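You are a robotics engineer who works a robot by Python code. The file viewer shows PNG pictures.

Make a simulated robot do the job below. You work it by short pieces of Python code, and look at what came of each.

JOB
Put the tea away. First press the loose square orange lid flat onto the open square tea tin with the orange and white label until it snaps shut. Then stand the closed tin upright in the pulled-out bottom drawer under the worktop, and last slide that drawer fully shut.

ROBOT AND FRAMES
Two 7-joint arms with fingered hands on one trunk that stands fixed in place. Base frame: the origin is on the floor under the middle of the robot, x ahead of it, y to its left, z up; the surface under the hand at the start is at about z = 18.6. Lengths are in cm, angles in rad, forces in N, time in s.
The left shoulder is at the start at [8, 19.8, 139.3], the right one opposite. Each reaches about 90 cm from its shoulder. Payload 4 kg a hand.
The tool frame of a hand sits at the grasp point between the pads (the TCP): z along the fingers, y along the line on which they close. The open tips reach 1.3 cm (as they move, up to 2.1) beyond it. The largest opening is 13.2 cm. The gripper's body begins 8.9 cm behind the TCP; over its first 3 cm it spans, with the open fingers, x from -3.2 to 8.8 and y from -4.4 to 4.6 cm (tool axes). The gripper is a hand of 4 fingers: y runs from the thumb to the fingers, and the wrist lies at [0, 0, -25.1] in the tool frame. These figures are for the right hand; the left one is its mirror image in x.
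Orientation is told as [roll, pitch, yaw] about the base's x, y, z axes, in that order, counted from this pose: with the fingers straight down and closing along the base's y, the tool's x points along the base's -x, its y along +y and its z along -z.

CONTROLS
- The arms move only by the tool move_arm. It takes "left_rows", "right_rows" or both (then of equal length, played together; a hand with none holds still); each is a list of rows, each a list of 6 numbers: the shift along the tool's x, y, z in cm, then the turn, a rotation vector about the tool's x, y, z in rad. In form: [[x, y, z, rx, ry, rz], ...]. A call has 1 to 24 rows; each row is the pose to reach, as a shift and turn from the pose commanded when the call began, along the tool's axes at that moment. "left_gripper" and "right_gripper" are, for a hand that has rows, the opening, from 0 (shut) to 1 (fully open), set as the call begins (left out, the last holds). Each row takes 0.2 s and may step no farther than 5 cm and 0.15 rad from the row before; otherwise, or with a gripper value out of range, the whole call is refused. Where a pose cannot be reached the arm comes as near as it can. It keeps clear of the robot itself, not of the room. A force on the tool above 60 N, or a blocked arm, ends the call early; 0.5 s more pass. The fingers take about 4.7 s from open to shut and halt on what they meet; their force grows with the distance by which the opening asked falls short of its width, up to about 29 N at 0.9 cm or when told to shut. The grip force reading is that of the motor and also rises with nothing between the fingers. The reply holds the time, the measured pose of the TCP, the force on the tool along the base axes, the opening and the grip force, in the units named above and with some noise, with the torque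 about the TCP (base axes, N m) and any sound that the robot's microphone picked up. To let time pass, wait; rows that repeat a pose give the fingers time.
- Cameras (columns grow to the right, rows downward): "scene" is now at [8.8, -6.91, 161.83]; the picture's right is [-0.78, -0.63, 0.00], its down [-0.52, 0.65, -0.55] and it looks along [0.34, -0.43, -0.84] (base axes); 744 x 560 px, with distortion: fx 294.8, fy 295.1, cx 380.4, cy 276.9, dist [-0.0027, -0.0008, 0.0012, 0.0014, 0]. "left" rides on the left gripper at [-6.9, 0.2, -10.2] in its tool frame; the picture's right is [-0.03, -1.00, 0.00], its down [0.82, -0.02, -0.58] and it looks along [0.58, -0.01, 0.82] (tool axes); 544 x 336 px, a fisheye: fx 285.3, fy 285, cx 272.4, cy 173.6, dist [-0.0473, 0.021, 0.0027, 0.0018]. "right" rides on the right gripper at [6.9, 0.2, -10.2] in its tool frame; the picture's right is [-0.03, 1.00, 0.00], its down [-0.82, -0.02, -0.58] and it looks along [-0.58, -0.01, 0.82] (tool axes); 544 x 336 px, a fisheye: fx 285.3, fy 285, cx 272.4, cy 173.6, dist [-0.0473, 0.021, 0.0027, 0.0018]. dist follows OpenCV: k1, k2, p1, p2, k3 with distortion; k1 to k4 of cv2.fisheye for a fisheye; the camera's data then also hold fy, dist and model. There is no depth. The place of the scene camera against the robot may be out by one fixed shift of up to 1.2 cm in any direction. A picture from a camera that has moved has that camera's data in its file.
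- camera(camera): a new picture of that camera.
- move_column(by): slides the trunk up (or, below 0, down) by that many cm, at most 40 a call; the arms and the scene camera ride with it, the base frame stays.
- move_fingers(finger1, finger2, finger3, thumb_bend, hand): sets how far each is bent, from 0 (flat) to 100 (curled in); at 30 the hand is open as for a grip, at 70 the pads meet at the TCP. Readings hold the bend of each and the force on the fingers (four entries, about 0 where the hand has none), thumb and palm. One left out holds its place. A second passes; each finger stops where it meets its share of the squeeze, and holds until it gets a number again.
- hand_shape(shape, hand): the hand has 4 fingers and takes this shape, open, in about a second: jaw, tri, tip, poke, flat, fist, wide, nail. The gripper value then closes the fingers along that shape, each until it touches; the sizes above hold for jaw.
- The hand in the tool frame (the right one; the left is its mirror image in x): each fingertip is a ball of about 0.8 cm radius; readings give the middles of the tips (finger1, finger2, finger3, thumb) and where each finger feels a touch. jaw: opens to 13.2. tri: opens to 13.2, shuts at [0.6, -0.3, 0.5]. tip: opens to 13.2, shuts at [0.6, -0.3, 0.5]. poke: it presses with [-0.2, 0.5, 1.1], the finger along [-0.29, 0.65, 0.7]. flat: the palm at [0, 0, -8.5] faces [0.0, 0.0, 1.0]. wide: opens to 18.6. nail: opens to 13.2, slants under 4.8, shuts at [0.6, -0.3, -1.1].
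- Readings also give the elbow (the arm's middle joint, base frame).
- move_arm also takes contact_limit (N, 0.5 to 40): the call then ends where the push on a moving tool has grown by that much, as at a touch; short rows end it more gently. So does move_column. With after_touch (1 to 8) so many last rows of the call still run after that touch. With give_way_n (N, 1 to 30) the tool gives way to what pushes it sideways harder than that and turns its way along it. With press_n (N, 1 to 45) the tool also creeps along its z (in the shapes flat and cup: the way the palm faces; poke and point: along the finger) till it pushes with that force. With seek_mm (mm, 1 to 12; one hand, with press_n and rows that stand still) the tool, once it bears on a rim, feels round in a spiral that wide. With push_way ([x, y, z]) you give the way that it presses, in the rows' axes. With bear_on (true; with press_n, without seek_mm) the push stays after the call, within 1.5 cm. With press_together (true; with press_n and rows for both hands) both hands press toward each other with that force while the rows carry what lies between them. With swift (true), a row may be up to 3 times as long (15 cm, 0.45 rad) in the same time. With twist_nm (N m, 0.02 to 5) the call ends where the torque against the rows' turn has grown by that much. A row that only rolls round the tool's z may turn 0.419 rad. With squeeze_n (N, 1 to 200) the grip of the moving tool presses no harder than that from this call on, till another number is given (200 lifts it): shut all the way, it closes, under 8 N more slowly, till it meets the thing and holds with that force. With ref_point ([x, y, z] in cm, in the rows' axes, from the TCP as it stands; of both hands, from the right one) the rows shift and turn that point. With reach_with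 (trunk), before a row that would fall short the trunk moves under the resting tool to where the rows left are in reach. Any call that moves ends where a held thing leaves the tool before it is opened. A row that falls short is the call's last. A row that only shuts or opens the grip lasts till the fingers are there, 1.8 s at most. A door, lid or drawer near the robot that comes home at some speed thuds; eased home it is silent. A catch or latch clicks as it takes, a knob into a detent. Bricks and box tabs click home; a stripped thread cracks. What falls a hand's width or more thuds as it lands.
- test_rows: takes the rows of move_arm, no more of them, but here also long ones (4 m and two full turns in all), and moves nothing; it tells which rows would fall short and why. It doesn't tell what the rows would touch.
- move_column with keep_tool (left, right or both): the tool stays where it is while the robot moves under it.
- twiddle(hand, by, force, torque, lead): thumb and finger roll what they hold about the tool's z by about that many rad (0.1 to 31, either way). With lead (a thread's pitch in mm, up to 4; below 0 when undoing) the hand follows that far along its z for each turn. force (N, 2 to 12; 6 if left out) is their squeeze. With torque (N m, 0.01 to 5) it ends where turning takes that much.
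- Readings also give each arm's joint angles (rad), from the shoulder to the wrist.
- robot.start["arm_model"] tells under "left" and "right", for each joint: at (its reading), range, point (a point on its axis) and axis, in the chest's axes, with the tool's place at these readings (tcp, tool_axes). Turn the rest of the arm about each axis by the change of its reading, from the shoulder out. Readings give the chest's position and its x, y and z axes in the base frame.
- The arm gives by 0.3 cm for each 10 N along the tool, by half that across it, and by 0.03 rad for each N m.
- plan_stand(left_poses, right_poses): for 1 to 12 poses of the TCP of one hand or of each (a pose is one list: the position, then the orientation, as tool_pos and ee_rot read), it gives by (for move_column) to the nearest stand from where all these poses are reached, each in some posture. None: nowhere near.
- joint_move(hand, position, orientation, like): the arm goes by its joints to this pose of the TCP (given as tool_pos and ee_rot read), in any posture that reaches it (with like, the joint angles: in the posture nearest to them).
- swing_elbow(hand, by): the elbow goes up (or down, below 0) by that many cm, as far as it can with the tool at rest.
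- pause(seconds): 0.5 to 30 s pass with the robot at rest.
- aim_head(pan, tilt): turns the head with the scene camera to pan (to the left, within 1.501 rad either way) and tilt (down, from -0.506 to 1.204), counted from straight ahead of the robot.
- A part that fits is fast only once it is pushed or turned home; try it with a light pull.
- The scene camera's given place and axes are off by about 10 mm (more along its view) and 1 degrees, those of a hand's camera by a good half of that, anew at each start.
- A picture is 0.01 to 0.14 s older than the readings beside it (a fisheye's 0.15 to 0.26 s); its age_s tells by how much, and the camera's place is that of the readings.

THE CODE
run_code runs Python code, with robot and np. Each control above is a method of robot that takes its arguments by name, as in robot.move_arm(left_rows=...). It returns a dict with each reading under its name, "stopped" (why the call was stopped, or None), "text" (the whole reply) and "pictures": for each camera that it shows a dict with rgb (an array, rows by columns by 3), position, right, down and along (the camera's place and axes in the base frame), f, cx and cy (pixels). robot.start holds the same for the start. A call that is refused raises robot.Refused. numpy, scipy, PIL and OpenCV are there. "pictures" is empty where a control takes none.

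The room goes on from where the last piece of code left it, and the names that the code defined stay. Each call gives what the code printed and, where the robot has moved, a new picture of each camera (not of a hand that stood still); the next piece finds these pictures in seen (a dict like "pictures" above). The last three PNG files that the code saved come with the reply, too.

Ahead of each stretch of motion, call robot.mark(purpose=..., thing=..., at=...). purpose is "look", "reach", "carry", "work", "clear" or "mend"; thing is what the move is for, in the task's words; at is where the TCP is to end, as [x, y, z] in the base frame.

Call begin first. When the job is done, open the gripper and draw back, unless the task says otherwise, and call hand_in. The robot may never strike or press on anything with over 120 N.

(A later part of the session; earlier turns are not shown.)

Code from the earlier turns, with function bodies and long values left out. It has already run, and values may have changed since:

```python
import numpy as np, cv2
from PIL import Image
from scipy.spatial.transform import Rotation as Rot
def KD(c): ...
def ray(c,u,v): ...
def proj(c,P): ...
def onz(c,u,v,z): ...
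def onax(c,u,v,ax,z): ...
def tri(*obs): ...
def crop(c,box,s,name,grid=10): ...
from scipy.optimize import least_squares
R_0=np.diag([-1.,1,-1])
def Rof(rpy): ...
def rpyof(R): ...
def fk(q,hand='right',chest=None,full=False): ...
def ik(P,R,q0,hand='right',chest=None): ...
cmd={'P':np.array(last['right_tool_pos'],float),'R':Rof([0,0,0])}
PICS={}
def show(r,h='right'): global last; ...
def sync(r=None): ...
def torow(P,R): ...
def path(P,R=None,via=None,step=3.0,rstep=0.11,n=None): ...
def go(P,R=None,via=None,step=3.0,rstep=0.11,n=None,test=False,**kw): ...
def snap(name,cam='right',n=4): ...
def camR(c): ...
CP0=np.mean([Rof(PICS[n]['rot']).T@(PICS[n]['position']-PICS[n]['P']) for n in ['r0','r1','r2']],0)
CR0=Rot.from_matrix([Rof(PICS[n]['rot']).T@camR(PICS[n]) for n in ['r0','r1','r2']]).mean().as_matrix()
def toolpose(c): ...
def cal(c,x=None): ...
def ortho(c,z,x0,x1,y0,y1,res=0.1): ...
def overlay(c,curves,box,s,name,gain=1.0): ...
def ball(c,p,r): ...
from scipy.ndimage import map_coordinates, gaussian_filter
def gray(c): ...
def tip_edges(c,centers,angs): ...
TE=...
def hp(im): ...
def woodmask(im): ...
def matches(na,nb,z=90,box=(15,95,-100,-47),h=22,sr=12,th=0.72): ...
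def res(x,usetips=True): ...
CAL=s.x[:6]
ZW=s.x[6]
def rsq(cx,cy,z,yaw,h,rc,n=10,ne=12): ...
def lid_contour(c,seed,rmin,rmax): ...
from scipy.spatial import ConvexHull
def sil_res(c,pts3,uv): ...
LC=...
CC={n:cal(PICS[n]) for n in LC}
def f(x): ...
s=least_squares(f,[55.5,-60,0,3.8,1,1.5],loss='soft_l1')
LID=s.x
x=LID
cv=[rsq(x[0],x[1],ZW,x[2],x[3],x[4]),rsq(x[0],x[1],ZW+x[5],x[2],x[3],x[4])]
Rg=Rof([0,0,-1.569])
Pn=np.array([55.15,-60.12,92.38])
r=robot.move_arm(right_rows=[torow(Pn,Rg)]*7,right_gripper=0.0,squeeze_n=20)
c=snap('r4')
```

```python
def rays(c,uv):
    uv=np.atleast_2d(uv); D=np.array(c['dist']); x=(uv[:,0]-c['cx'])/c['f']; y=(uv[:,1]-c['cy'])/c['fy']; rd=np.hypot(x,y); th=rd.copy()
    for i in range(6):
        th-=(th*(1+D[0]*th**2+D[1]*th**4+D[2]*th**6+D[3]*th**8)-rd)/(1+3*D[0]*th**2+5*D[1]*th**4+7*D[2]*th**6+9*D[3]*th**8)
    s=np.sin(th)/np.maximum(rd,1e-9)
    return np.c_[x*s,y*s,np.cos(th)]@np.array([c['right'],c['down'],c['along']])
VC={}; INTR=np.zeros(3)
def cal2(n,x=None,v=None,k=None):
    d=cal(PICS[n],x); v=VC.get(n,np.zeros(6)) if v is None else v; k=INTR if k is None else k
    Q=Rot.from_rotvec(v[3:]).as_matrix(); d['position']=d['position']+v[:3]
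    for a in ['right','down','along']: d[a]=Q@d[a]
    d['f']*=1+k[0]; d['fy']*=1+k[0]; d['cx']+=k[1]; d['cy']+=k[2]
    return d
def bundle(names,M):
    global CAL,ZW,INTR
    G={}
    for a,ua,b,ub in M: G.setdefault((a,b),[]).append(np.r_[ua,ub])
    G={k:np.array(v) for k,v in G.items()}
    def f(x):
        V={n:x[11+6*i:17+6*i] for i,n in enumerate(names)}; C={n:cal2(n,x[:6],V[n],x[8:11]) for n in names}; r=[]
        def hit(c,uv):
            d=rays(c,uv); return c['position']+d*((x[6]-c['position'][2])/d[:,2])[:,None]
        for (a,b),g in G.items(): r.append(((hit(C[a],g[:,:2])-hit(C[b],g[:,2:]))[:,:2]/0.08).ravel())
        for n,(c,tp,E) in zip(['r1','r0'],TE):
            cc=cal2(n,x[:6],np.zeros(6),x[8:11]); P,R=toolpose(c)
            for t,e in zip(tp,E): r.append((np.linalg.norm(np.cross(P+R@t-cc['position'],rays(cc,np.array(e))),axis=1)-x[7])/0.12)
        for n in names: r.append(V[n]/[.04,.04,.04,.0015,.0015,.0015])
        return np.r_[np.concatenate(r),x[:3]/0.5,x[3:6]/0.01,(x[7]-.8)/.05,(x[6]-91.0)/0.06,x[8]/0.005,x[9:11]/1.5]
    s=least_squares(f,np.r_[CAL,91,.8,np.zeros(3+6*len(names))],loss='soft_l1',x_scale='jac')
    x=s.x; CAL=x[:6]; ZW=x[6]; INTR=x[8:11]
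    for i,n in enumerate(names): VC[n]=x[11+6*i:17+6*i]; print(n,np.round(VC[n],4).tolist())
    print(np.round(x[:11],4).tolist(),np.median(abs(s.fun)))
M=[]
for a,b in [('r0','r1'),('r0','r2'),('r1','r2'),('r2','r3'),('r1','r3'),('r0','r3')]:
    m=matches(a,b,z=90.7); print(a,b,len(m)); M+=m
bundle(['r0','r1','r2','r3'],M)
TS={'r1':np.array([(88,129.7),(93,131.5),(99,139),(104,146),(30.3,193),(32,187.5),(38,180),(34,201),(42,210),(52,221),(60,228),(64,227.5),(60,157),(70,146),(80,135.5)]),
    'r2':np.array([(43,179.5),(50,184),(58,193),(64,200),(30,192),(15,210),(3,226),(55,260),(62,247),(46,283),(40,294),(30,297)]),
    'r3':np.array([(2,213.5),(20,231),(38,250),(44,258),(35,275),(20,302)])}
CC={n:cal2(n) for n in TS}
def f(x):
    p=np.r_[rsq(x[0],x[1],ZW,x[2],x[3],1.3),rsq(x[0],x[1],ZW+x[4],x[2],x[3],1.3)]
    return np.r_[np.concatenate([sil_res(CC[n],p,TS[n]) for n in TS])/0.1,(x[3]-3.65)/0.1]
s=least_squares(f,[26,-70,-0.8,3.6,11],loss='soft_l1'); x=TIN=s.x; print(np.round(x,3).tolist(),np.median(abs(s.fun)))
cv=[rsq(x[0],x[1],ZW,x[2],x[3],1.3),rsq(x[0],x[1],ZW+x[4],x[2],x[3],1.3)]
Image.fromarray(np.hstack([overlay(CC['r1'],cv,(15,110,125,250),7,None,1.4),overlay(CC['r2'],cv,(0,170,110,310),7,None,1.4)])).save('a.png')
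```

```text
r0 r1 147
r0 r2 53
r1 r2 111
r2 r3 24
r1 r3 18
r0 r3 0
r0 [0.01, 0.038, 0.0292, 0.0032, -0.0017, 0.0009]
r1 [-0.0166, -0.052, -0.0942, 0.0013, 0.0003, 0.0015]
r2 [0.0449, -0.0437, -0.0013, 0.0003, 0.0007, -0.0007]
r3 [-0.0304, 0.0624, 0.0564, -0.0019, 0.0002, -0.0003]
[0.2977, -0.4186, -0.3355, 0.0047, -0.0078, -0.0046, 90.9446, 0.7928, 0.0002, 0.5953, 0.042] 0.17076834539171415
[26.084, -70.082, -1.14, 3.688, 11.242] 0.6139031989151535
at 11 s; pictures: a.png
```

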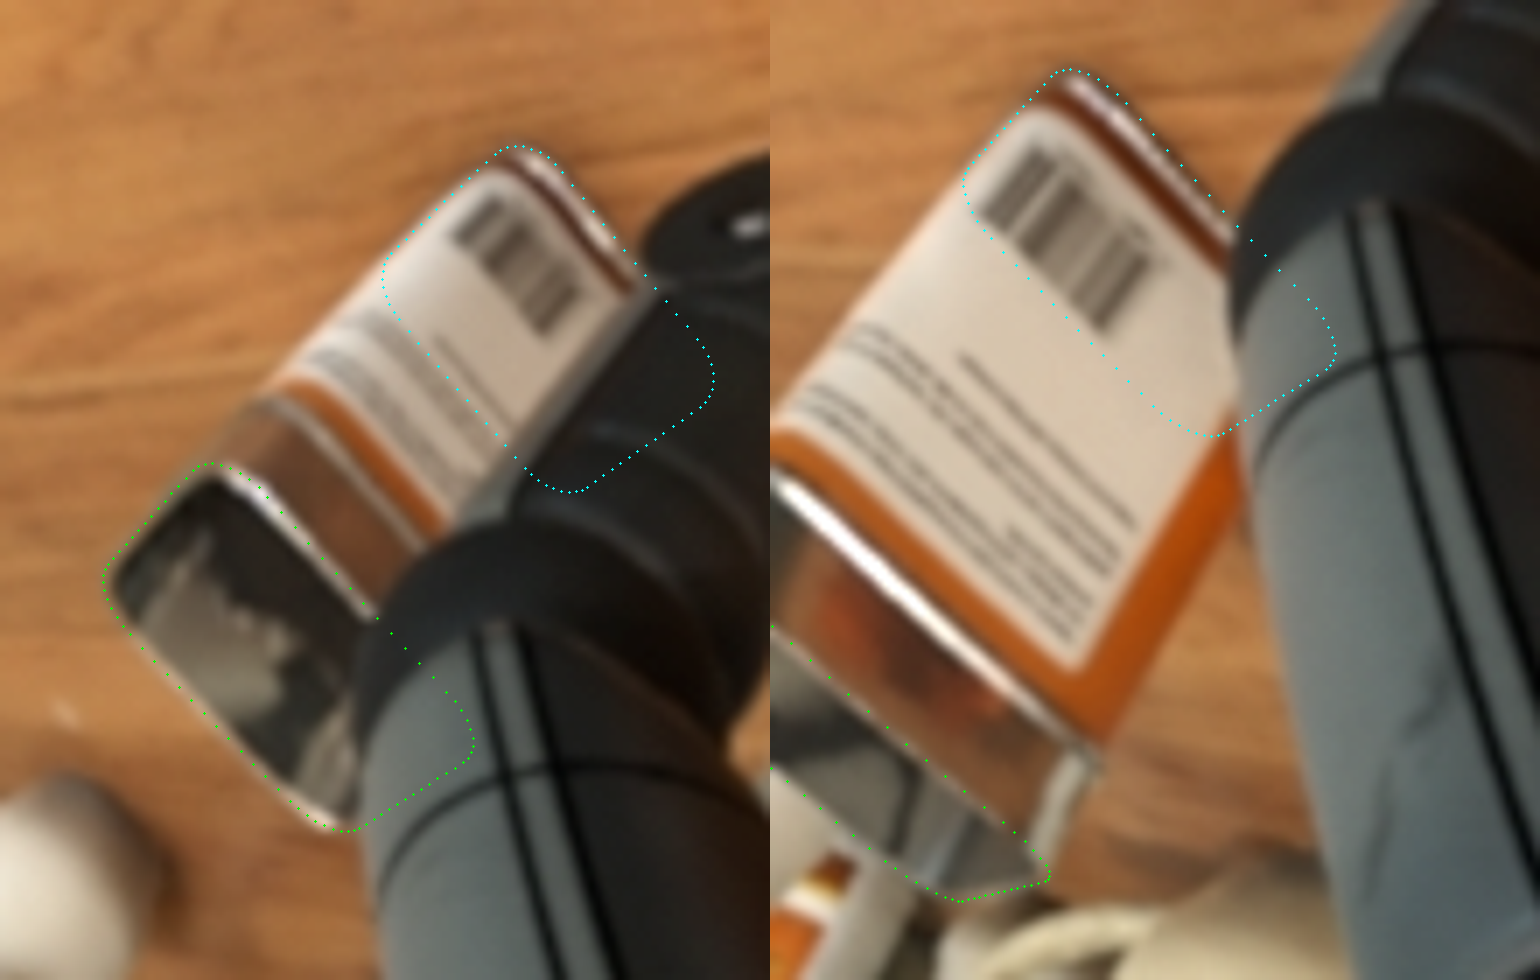

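```python
yawT=TIN[2]-np.pi/2; dirT=np.array([np.cos(yawT),np.sin(yawT),0])
W=np.array([TIN[0],TIN[1],106.5])-13.5*dirT; print(W,yawT)
via=[[55.15,-60.12,103],[50,-60.5,106.5]]
ps=path(W,Rof([0,0,yawT]),via)
t=robot.test_rows(right_rows=[torow(*p) for p in ps]+[torow([TIN[0],TIN[1],106.5],Rof([0,0,yawT])),torow([TIN[0],TIN[1],101],Rof([0,0,yawT]))])['text']; print(t)
if t.startswith('every row'):
    robot.mark(purpose='carry',thing='square orange lid',at=[26.1,-70.1,103.8])
    r=go(W,Rof([0,0,yawT]),via,step=2.2)
    c=snap('r5',n=6); crop(c,(0,0,544,336),3,'a.png',20)
    overlay(cal2('r5'),cv,(190,200,370,336),8,'b.png',1.4);
```

```text
[ 38.35 -64.45 106.5 ] -2.7110772067472713
every row is in reach
right fingertips at the last pose, as now bent (base frame): [[29.5, -73.3, 100.6], [26.2, -74.8, 100.6], [22.4, -66.6, 100.6], [25.8, -65.0, 100.6]]
t 14.7 stopped None | pos [38.14, -64.48, 106.62] rot [0.004, -0.002, -2.712] F [-0.6, -0.3, -0.7] M [-0.01, 0.02, 0.0] w 7.51 gf 20.1 ff [18.0, 17.5, 18.6, 0.0, 17.1, 0.0]
   q [0.979, 0.586, 1.197, 0.288, 1.824, 2.883, 1.988] elbow [22.0, -40.34, 120.52] chest [0.39, -0.25, 127.55] left [63.42, -4.05, 105.84]
    right_touch : [[1.77, 3.98, 0.42], [-1.73, 3.98, 0.52], [-1.69, -4.05, 0.55], [1.76, -4.18, 0.5]]
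    right joints allow a turn about the tool's z of : [0.873, -5.236]
at 15 s; pictures: scene, right, a.png, b.png
```

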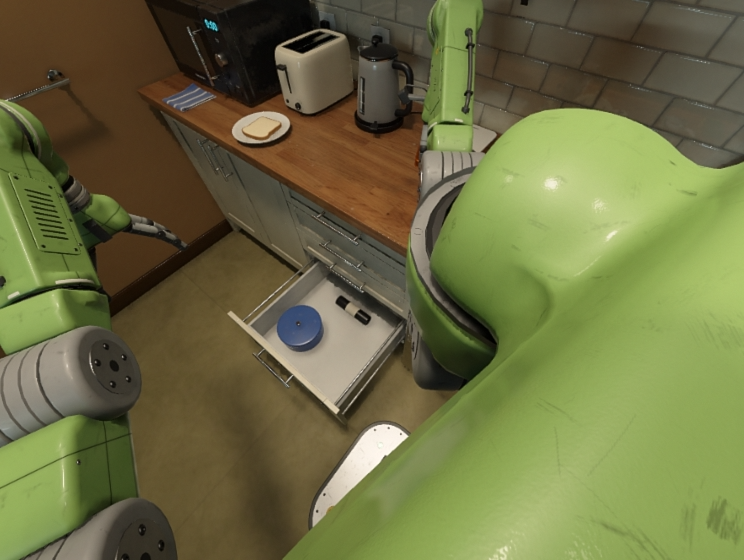

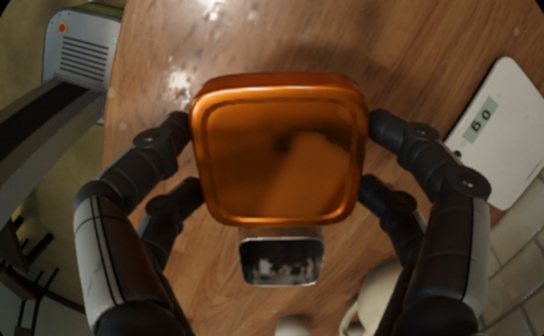

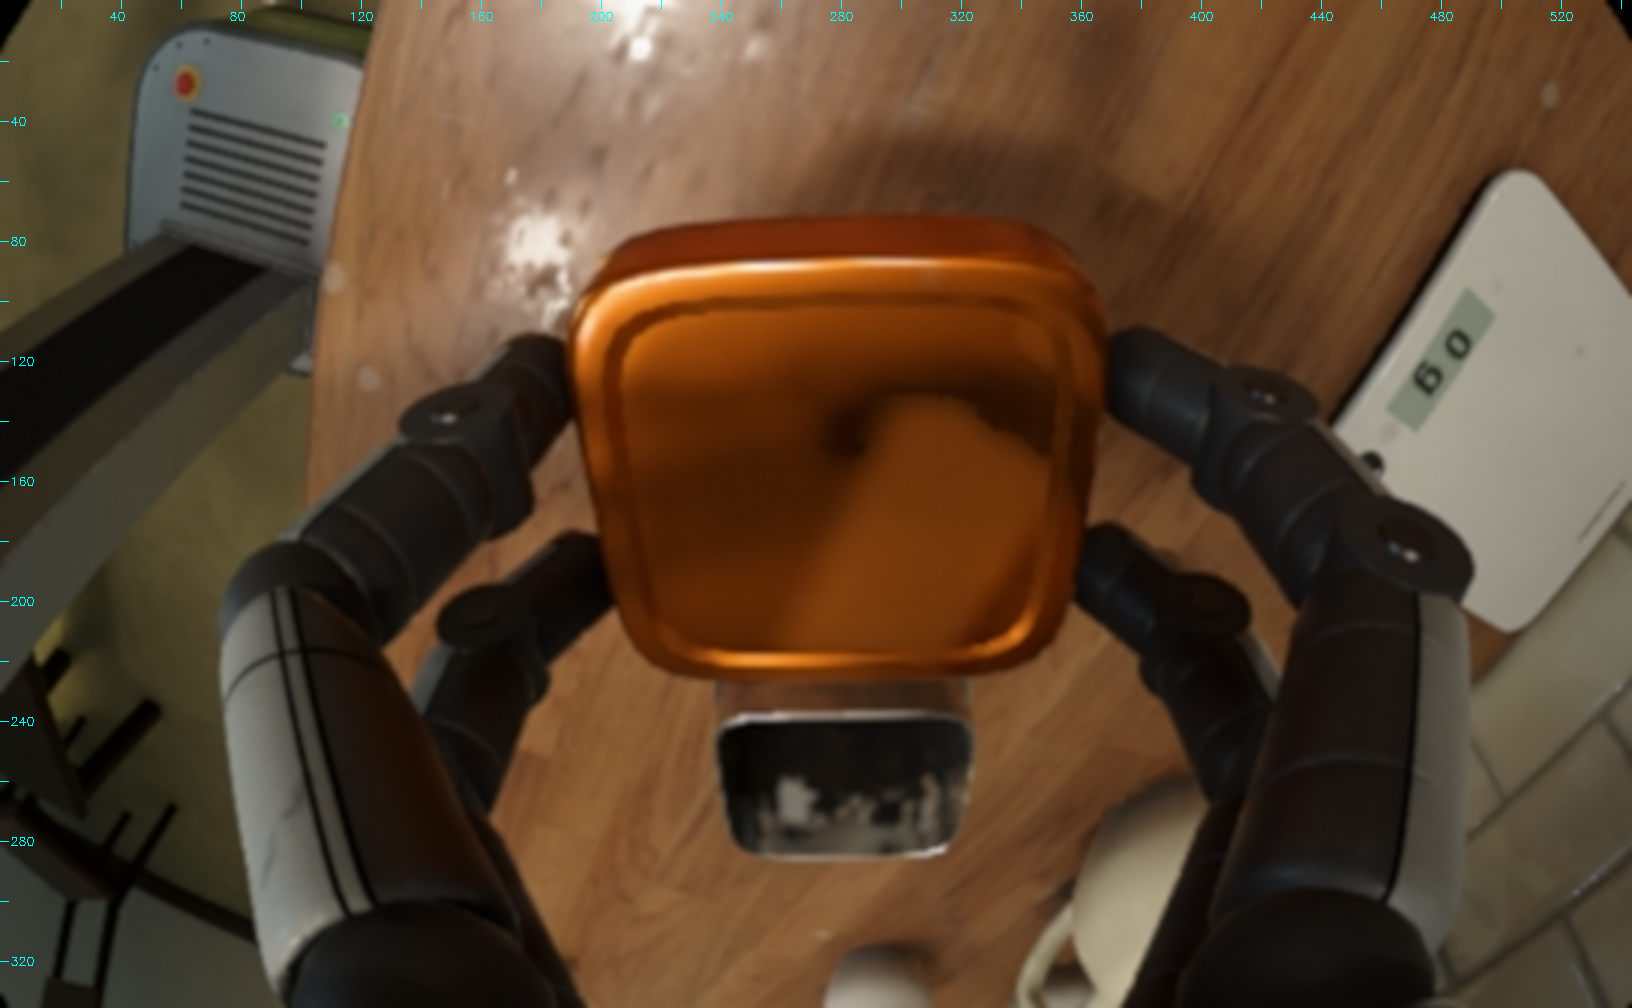

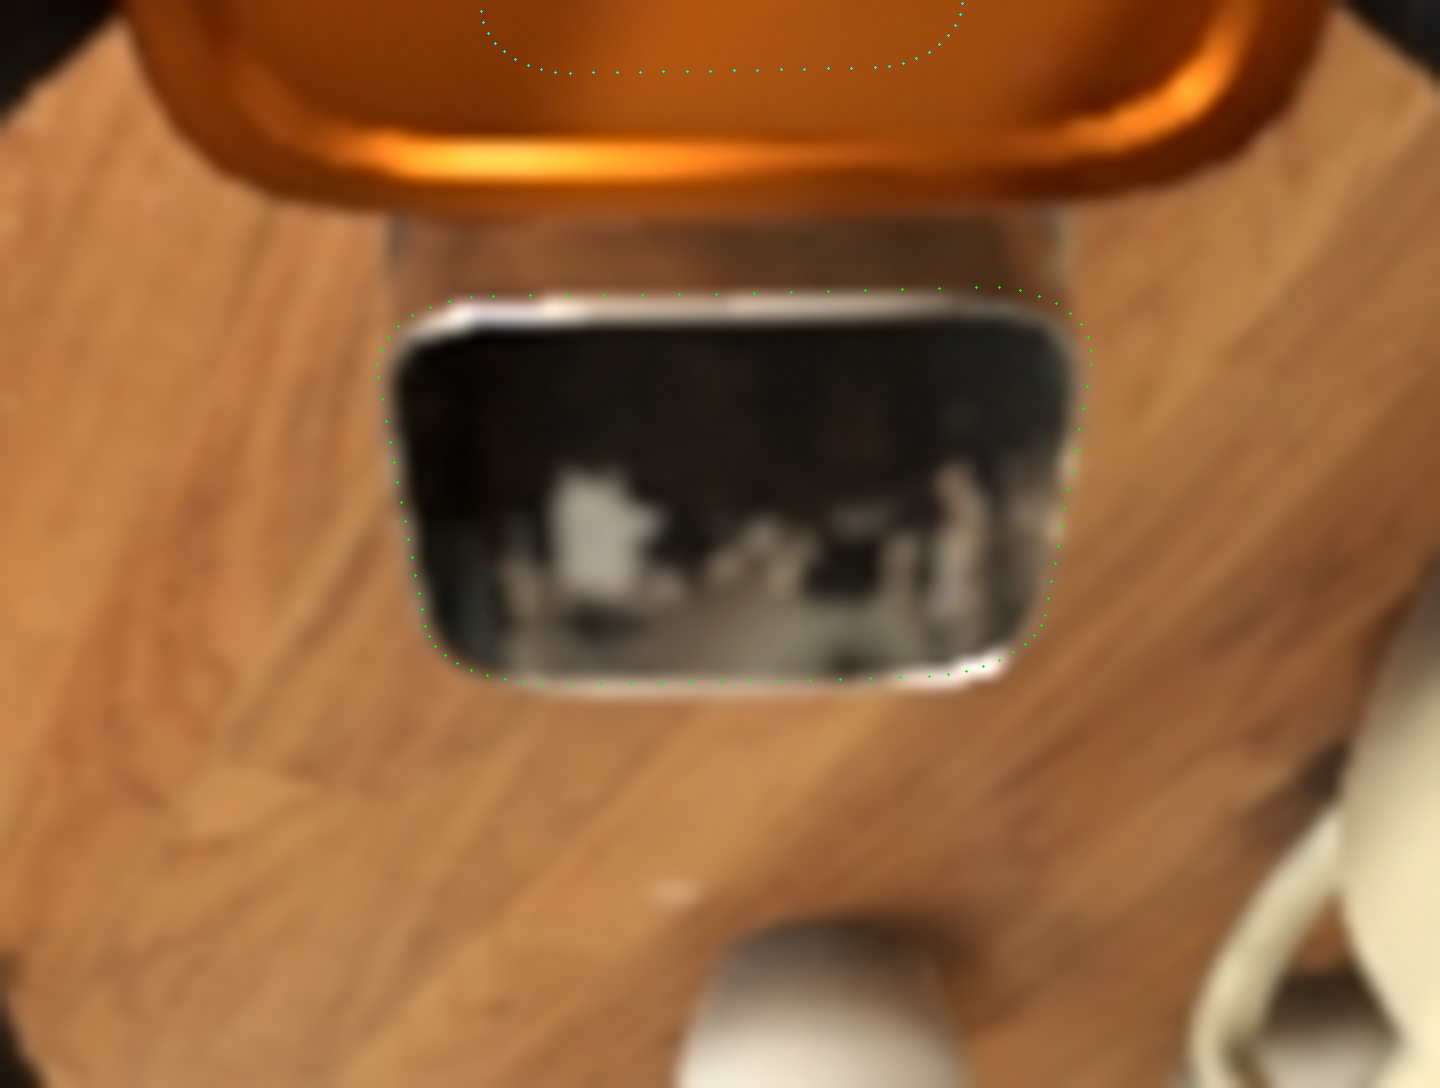

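```python
for a,b in [('r1','r5'),('r0','r5'),('r2','r5')]:
    m=matches(a,b,z=90.95); print(a,b,len(m)); M+=m
bundle(['r0','r1','r2','r3','r5'],M)
def fromcrop(pts,box,s): return np.array(pts,float)/s+[box[0]-.5+.5/s,box[1]-.5+.5/s]
RIM={'r5':fromcrop([(480,314),(580,309),(700,307),(800,304),(900,302),(430,327),(387,380),(398,500),(413,600),(560,689),(700,690),(800,686),(920,679),(985,668),(1045,590),(1068,470),(1080,370)],(190,200),8),
     'r1':fromcrop([(235,478),(260,493),(310,548),(360,603),(108,582),(150,518),(140,635),(205,712),(280,795),(320,822)],(15,110),7)}
CC={n:cal2(n) for n in ['r1','r2','r3','r5']}
def f(x):
    p=np.r_[rsq(x[0],x[1],ZW,x[2],x[5],x[6]),rsq(x[0],x[1],x[4],x[2],x[3]+.08,x[6])]
    return np.r_[np.concatenate([sil_res(CC[n],p,TS[n]) for n in TS])/0.15,np.concatenate([sil_res(CC[n],rsq(x[0],x[1],x[4],x[2],x[3],x[6]),RIM[n]) for n in RIM])/0.05]
s=least_squares(f,[26.1,-70.1,-1.14,3.6,102.2,3.7,1.3],loss='soft_l1'); TIN=s.x; print('tin',np.round(TIN,3).tolist(),np.median(abs(s.fun)))
# lid in a level frame fixed to the hand (origin TCP, X along the camera's look, Z up)
def handcam(n):
    d=dict(PICS[n]); Mx=R_0@Rot.from_rotvec(CAL[3:6]).as_matrix()@CR0
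    d['position']=R_0@(CP0+CAL[:3]); d['right'],d['down'],d['along']=Mx.T
    d['f']*=1+INTR[0]; d['fy']*=1+INTR[0]; d['cx']+=INTR[1]; d['cy']+=INTR[2]; return d
LC['r3']=lid_contour(PICS['r3'],(280,150),65,108)
CC={n:cal2(n) for n in LC}
def lidm(cx,cy,z,yaw,h,rc,H): return np.r_[rsq(cx,cy,z,yaw,h,rc),rsq(cx,cy,z+H-0.2,yaw,h,rc),rsq(cx,cy,z+H-0.06,yaw,h-.06,rc-.06),rsq(cx,cy,z+H,yaw,h-0.2,rc-0.2)]
s=least_squares(lambda x:np.concatenate([sil_res(CC[n],lidm(x[0],x[1],ZW,*x[2:]),LC[n]) for n in LC])/0.04,LID,loss='cauchy'); LID=s.x; print('lid',np.round(LID,3).tolist(),np.median(abs(s.fun)))
for n in ['r3','r4','r5']:
    hc=handcam(n); uv=lid_contour(PICS[n],(280,150),65,108)
    s=least_squares(lambda x:sil_res(hc,lidm(*x,*LID[3:]),uv)/0.03,[0,0,-1.5,0],loss='cauchy'); print(n,np.round(s.x,3).tolist(),np.median(abs(s.fun))); LH=s.x
    s=least_squares(lambda x:sil_res(hc,Rot.from_rotvec([x[4],x[5],0]).apply(lidm(0,0,0,x[3],*LID[3:]))+x[:3],uv)/0.03,[0,0,-1.5,0,0,0],loss='cauchy'); print(n,np.round(s.x,3).tolist(),np.median(abs(s.fun)))
overlay(hc,[lidm(*LH,*LID[3:])],(170,60,390,240),6,'a.png',1.4);
x=TIN; overlay(cal2('r5'),[rsq(x[0],x[1],x[4],x[2],x[3],x[6])],(220,220,340,300),8,'b.png',1.4);
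```

```text
r1 r5 6
r0 r5 4
r2 r5 6
r0 [-0.0007, 0.0345, 0.0547, 0.0033, -0.0012, 0.0008]
r1 [-0.0141, -0.0719, -0.0797, 0.0007, 0.0002, 0.0013]
r2 [0.0398, -0.0744, 0.0002, -0.0, 0.0005, -0.0008]
r3 [-0.0372, 0.0424, 0.0584, -0.0021, 0.0002, -0.0006]
r5 [0.0138, 0.0161, -0.0108, 0.001, -0.0005, 0.0003]
[0.3023, -0.4128, -0.3466, 0.0054, -0.0086, -0.0045, 90.9368, 0.7897, -0.0001, 0.5757, 0.2588] 0.1774085528115421
tin [26.053, -70.059, -1.144, 3.639, 102.259, 3.679, 1.519] 0.4629111440234398
lid [55.054, -60.05, 0.004, 3.823, 1.549, 1.732] 0.7061233770140111
r3 [-0.028, -0.038, -1.585, 0.002] 0.8135061975634172
r3 [-0.056, -0.043, -1.492, 0.02, 0.011, 0.034] 0.8028148298095994
r4 [-0.116, -0.084, -1.426, 0.018] 1.0601177629548992
r4 [-0.188, -0.101, -1.25, 0.039, 0.011, 0.055] 0.755926665374693
r5 [-0.108, -0.064, -1.472, 0.022] 0.708384154567332
r5 [-0.101, -0.063, -1.486, 0.022, 0.002, -0.006] 0.6959960877821567
at 15 s; pictures: a.png, b.png
```

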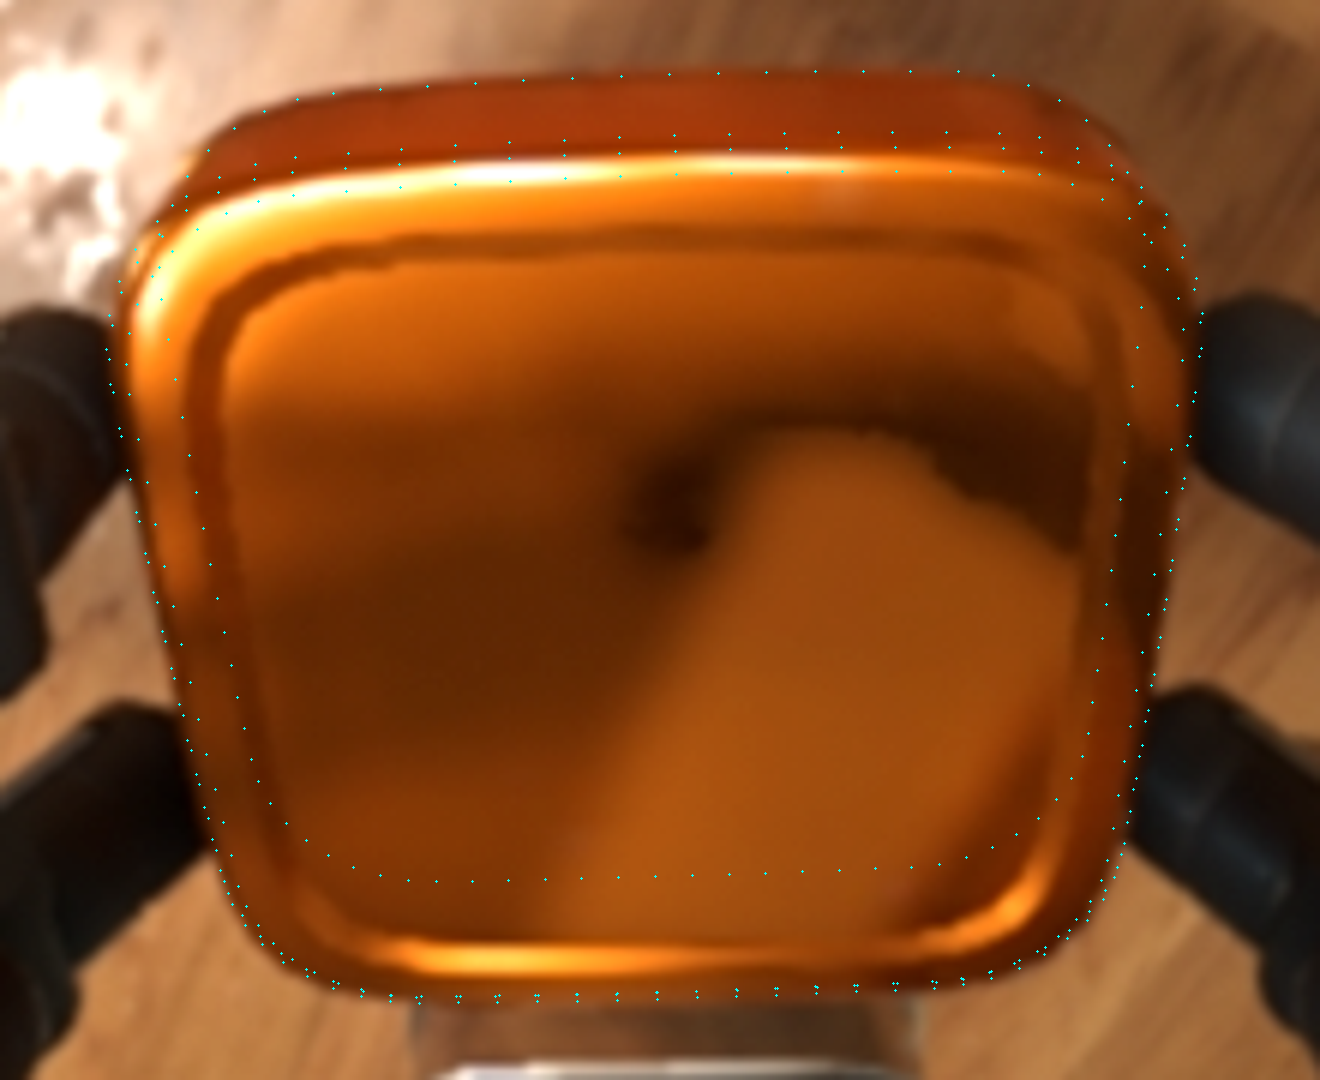

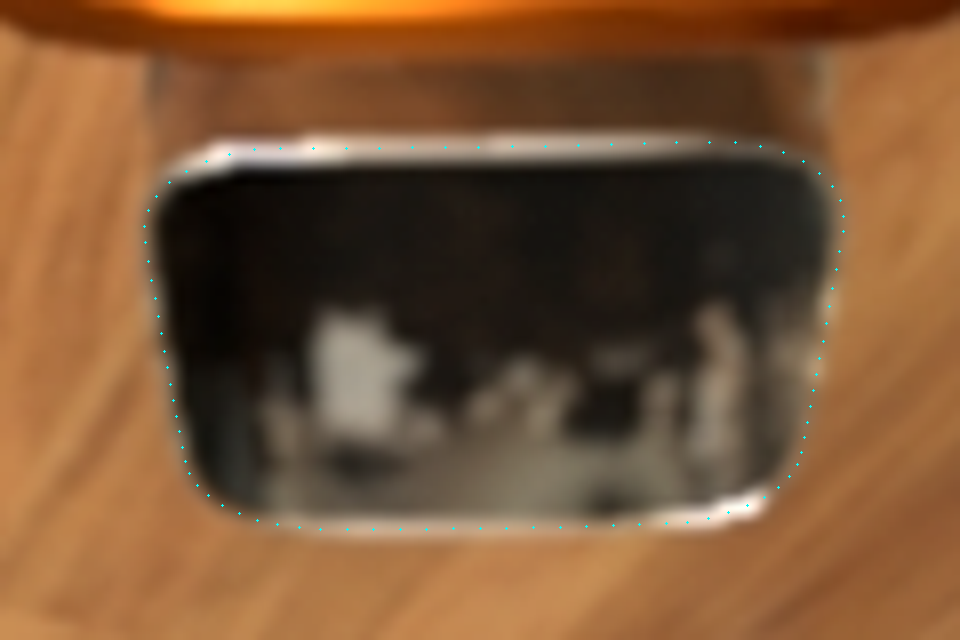

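```python
P5,R5=toolpose(PICS['r5']); print(P5,cmd['P'],np.round(rpyof(R5),4).tolist(),toolpose(PICS['r4'])[0])
off=np.array([-0.07,0.0,0.14])
cmd['P']=cmd['P']+off
yawH=TIN[2]-np.pi/2-LH[3]; RH=Rof([0,0,yawH])
T=np.array([TIN[0],TIN[1],TIN[4]])-Rot.from_euler('z',yawH).apply(LH[:3]); print('touch pose',T,yawH)
robot.mark(purpose='carry',thing='square orange lid',at=list(map(float,T)))
r=go(T+[0,0,1.1],RH,via=[[T[0]+1,T[1]+0.4,106.5]],step=2.0)
c=snap('r6',n=8); crop(c,(0,0,544,336),3,'a.png',20)
P6,R6=toolpose(c); print(P6,np.round(rpyof(R6),4).tolist())
x=TIN; overlay(cal2('r6'),[rsq(x[0],x[1],x[4],x[2],x[3],x[6]),rsq(x[0],x[1],ZW,x[2],x[5],x[6])],(180,10,380,130),8,'b.png',1.4);
```

```text
[ 38.23 -64.46 106.63] [ 38.35 -64.45 106.5 ] [0.0035, -0.0001, -2.7128] [ 55.18 -60.16  92.63]
touch pose [ 25.98 -70.16 103.73] -2.7363405183329554
t 17.3 stopped None | pos [26.01, -70.18, 104.79] rot [-0.001, -0.006, -2.74] F [0.6, -0.5, -1.0] M [0.04, -0.01, 0.02] w 7.51 gf 20.1 ff [17.8, 17.5, 18.5, 0.1, 17.0, 0.0]
   q [1.23, 0.517, 1.23, 0.29, 1.934, 2.761, 1.873] elbow [15.98, -42.71, 119.74] chest [0.4, -0.37, 127.91] left [63.45, -4.05, 105.85]
    right_touch : [[1.75, 4.02, 0.48], [-1.69, 4.02, 0.51], [-1.78, -4.14, 0.51], [1.77, -4.19, 0.52]]
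    right joints allow a turn about the tool's z of : [1.222, -5.061]
[ 25.98 -70.14 104.71] [0.0012, -0.0046, -2.7373]
at 17 s; pictures: scene, right, a.png, b.png
```

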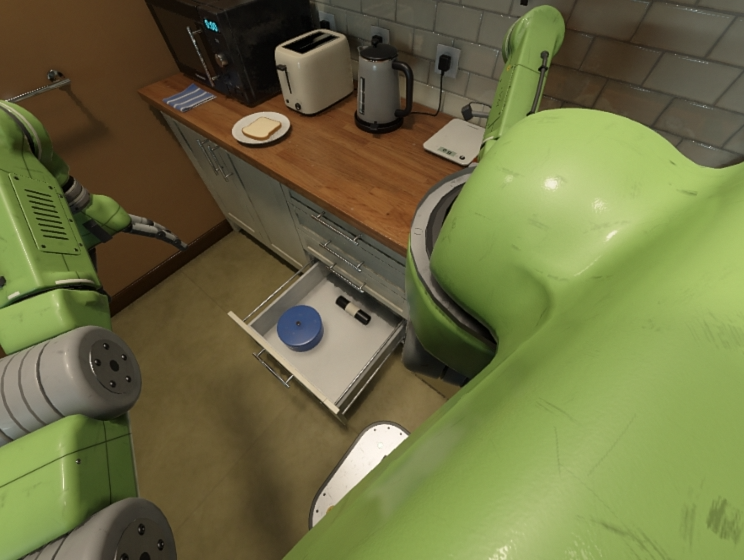

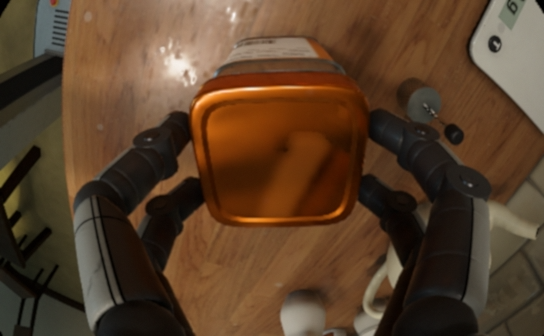

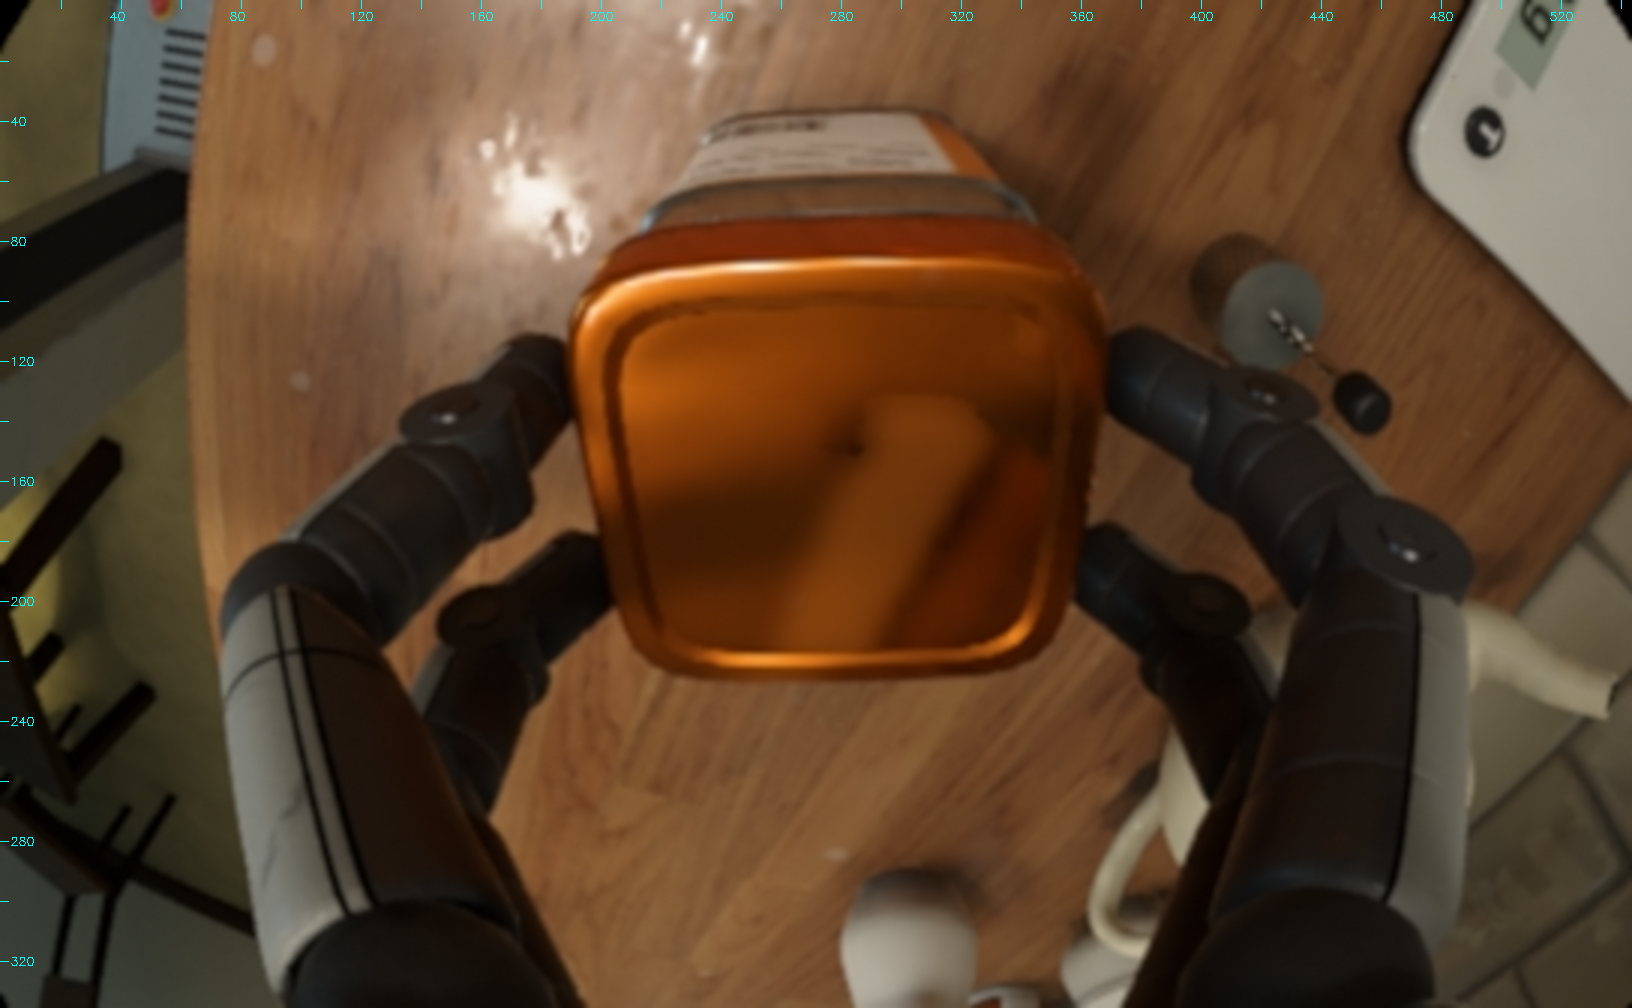

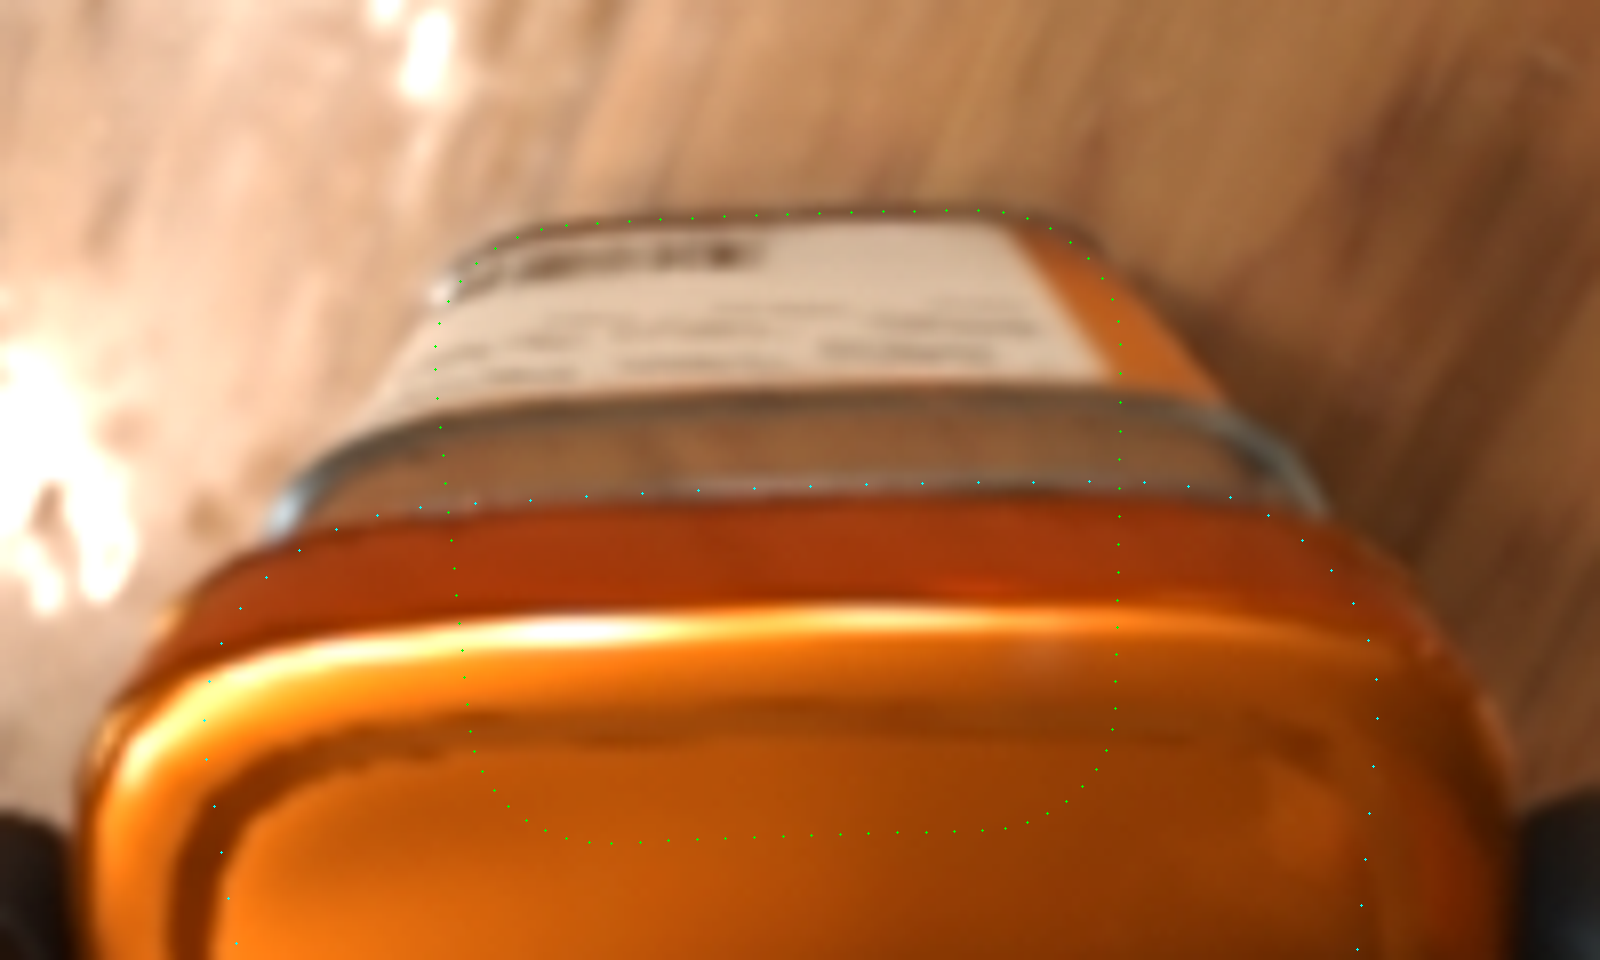

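```python
robot.mark(purpose='carry',thing='square orange lid onto the tea tin',at=[float(T[0]),float(T[1]),102.3])
rows=[[0,0,float(z),0,0,0] for z in np.arange(0.25,2.8,0.25)]
r=robot.move_arm(right_rows=rows,contact_limit=6); show(r); print(r['text'][:300])
c=snap('r7',n=4); P7,R7=toolpose(c); print(P7,np.round(rpyof(R7),4).tolist())
x=TIN; overlay(cal2('r7'),[rsq(x[0],x[1],x[4],x[2],x[3],x[6]),rsq(x[0],x[1],ZW,x[2],x[5],x[6])],(180,10,380,130),8,'b.png',1.4);
```

```text
t 20.3 stopped stopped in row 11 (right hand): the force on the tool changed by as much as was asked; the commanded pose now lies on the row's line, as far along as the tool got | pos [25.93, -70.13, 102.42] rot [0.0, 0.003, -2.739] F [-1.0, -1.4, 1.6] M [0.07, -0.03, 0.01] w 7.51 gf 20.2 ff [18.1, 18.3, 18.4, 0.0, 17.7, 0.0]
   q [1.234, 0.463, 1.203, 0.328, 2.049, 2.641, 1.977] elbow [15.97, -42.18, 118.66] chest [0.39, -0.31, 128.5] left [63.43, -4.05, 105.86]
    right_touch : [[1.82, 4.02, 0.5], [-1.7, 4.04, 0.55], [-1.67, -4.13, 0.55], [1.8, -4.24, 0.44]]
    right joints allow a turn about the tool's z of : [1.222, -5.061]
    stopped in row 11 (right hand) : the force on the tool changed by as much as was asked; the commanded pose now lies on the row's line, as far along as the tool got
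time: 20.3
left_tool_pos: [63.43, -4.05, 105.86]
left_ee_rot: [0.0, 0.002, 0.0]
left_ft_force: [-0.3, -0.2, 0.4]
left_moment: [-0.02, 0.0, 0.0]
left_grip_width: 13.18
left_gripper_force: 0.1
left_shape: jaw
left_bend: [30.0, 30.0, 30.0, 30.0]
left_finger forces: [0.0, 0.1, 0.1, 0.1, 0.0, 0.0]
left_f
[ 26.02 -70.09 102.43] [-0.0006, 0.0035, -2.7376]
at 20 s; pictures: scene, right, b.png
```

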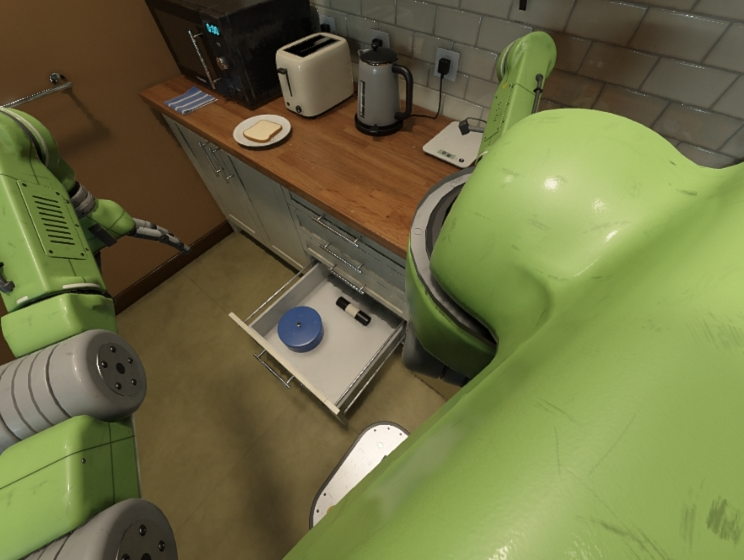

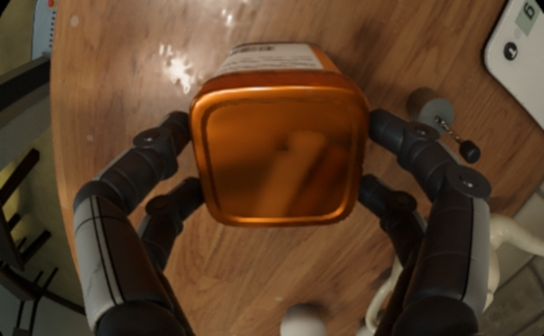

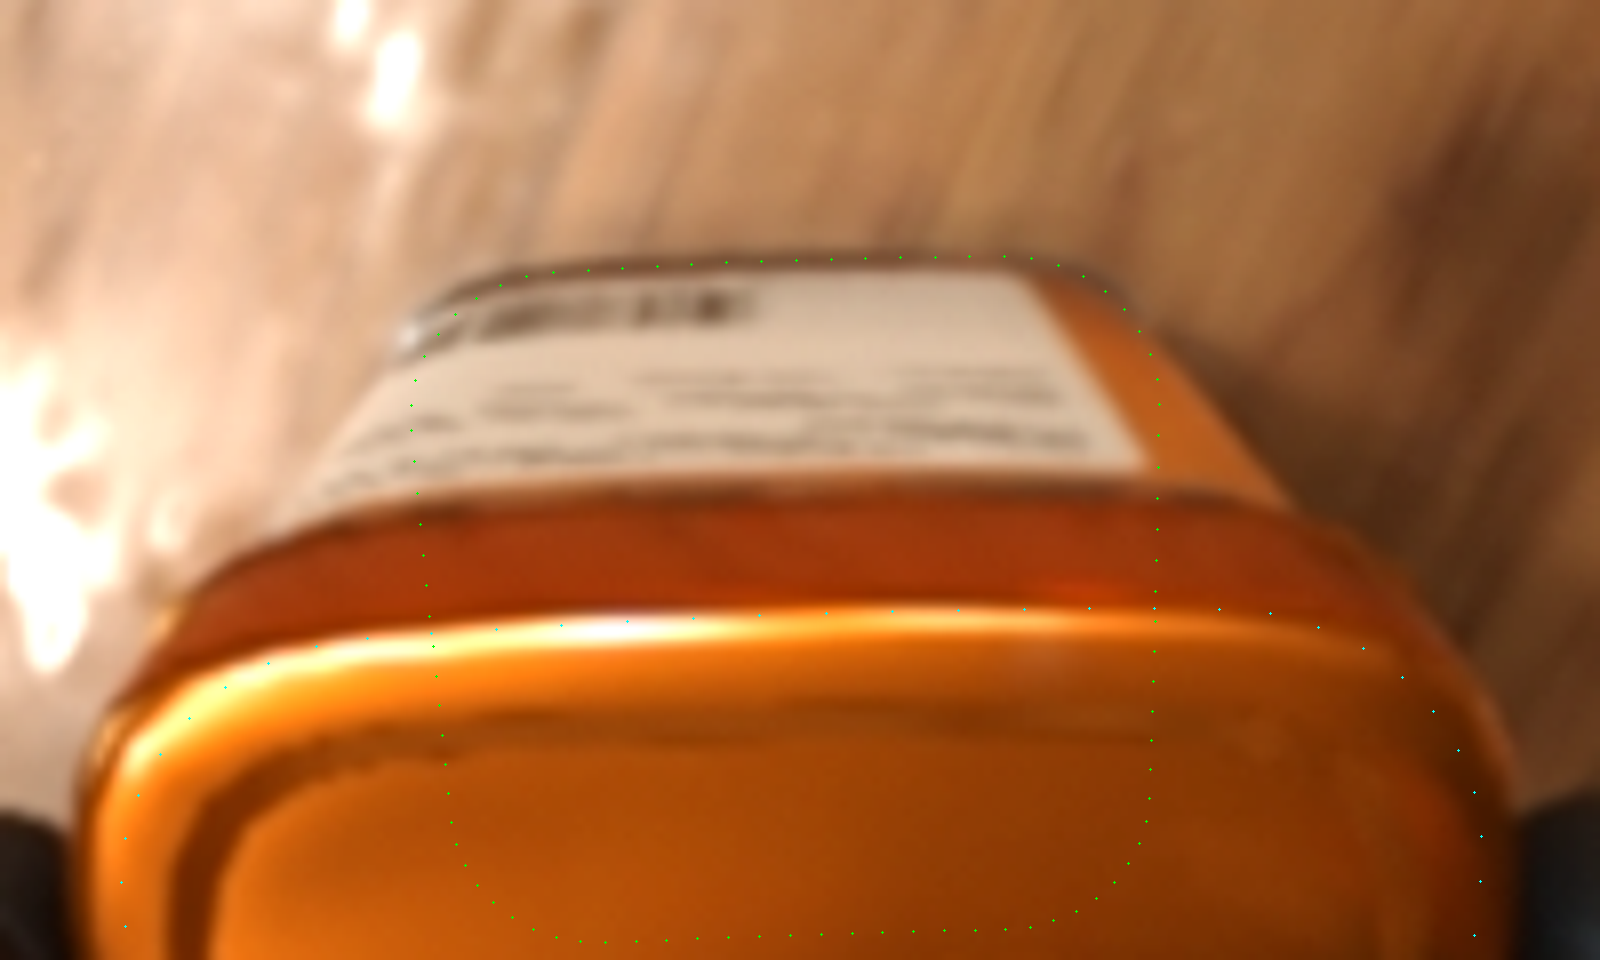

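```python
robot.mark(purpose='work',thing='press the orange lid shut on the tea tin',at=[26.0,-70.1,102.1])
r=robot.move_arm(right_rows=[[0,0,0,0,0,0]]*7,press_n=25); show(r); print([l for l in r['text'].split('\n') if not l.startswith(('left_','right_'))])
c=snap('r8',n=4); P8,R8=toolpose(c); print(P8,np.round(rpyof(R8),4).tolist(),r['right_fingertips'])
x=TIN; overlay(cal2('r8'),[rsq(x[0],x[1],x[4],x[2],x[3],x[6]),rsq(x[0],x[1],ZW,x[2],x[5],x[6])],(180,10,380,130),8,'b.png',1.4);
```

```text
t 21.8 stopped None | pos [25.9, -70.19, 102.18] rot [0.008, 0.003, -2.738] F [-0.3, -0.8, 24.0] M [0.27, 0.08, 0.03] w 7.47 gf 20.4 ff [19.2, 19.2, 19.1, 0.0, 18.4, 0.0]
   q [1.236, 0.461, 1.175, 0.356, 2.061, 2.627, 1.99] elbow [15.79, -42.19, 118.46] chest [0.16, 0.23, 128.58] left [63.44, -3.97, 105.88]
    left_mean force : [-0.05, 0.06, -0.25]
    right_mean force : [0.29, -1.37, 18.16]
    right_touch : [[1.76, 4.01, 0.5], [-1.64, 4.01, 0.43], [-1.7, -4.06, 0.48], [1.72, -4.18, 0.52]]
    right joints allow a turn about the tool's z of : [1.222, -5.061]
    heard : snap
['time: 21.8', "right joints allow a turn about the tool's z of: [1.222, -5.061]", 'trunk travel left (down, up): [-69.5, 14.5]', 'chest position: [0.16, 0.23, 128.58]', 'chest axes: [[1.0, 0.0, -0.0012], [0.0, 1.0, -0.0009], [0.0012, 0.0009, 1.0]]', 'head pan, tilt: [-0.895, 0.986]', 'heard: snap']
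[ 25.86 -70.02 102.29] [0.0087, 0.0047, -2.7372] [[1.78, 4.49, 0.46], [-1.83, 4.57, 0.46], [-1.8, -4.52, 0.48], [1.86, -4.52, 0.51]]
at 22 s; pictures: scene, b.png
```

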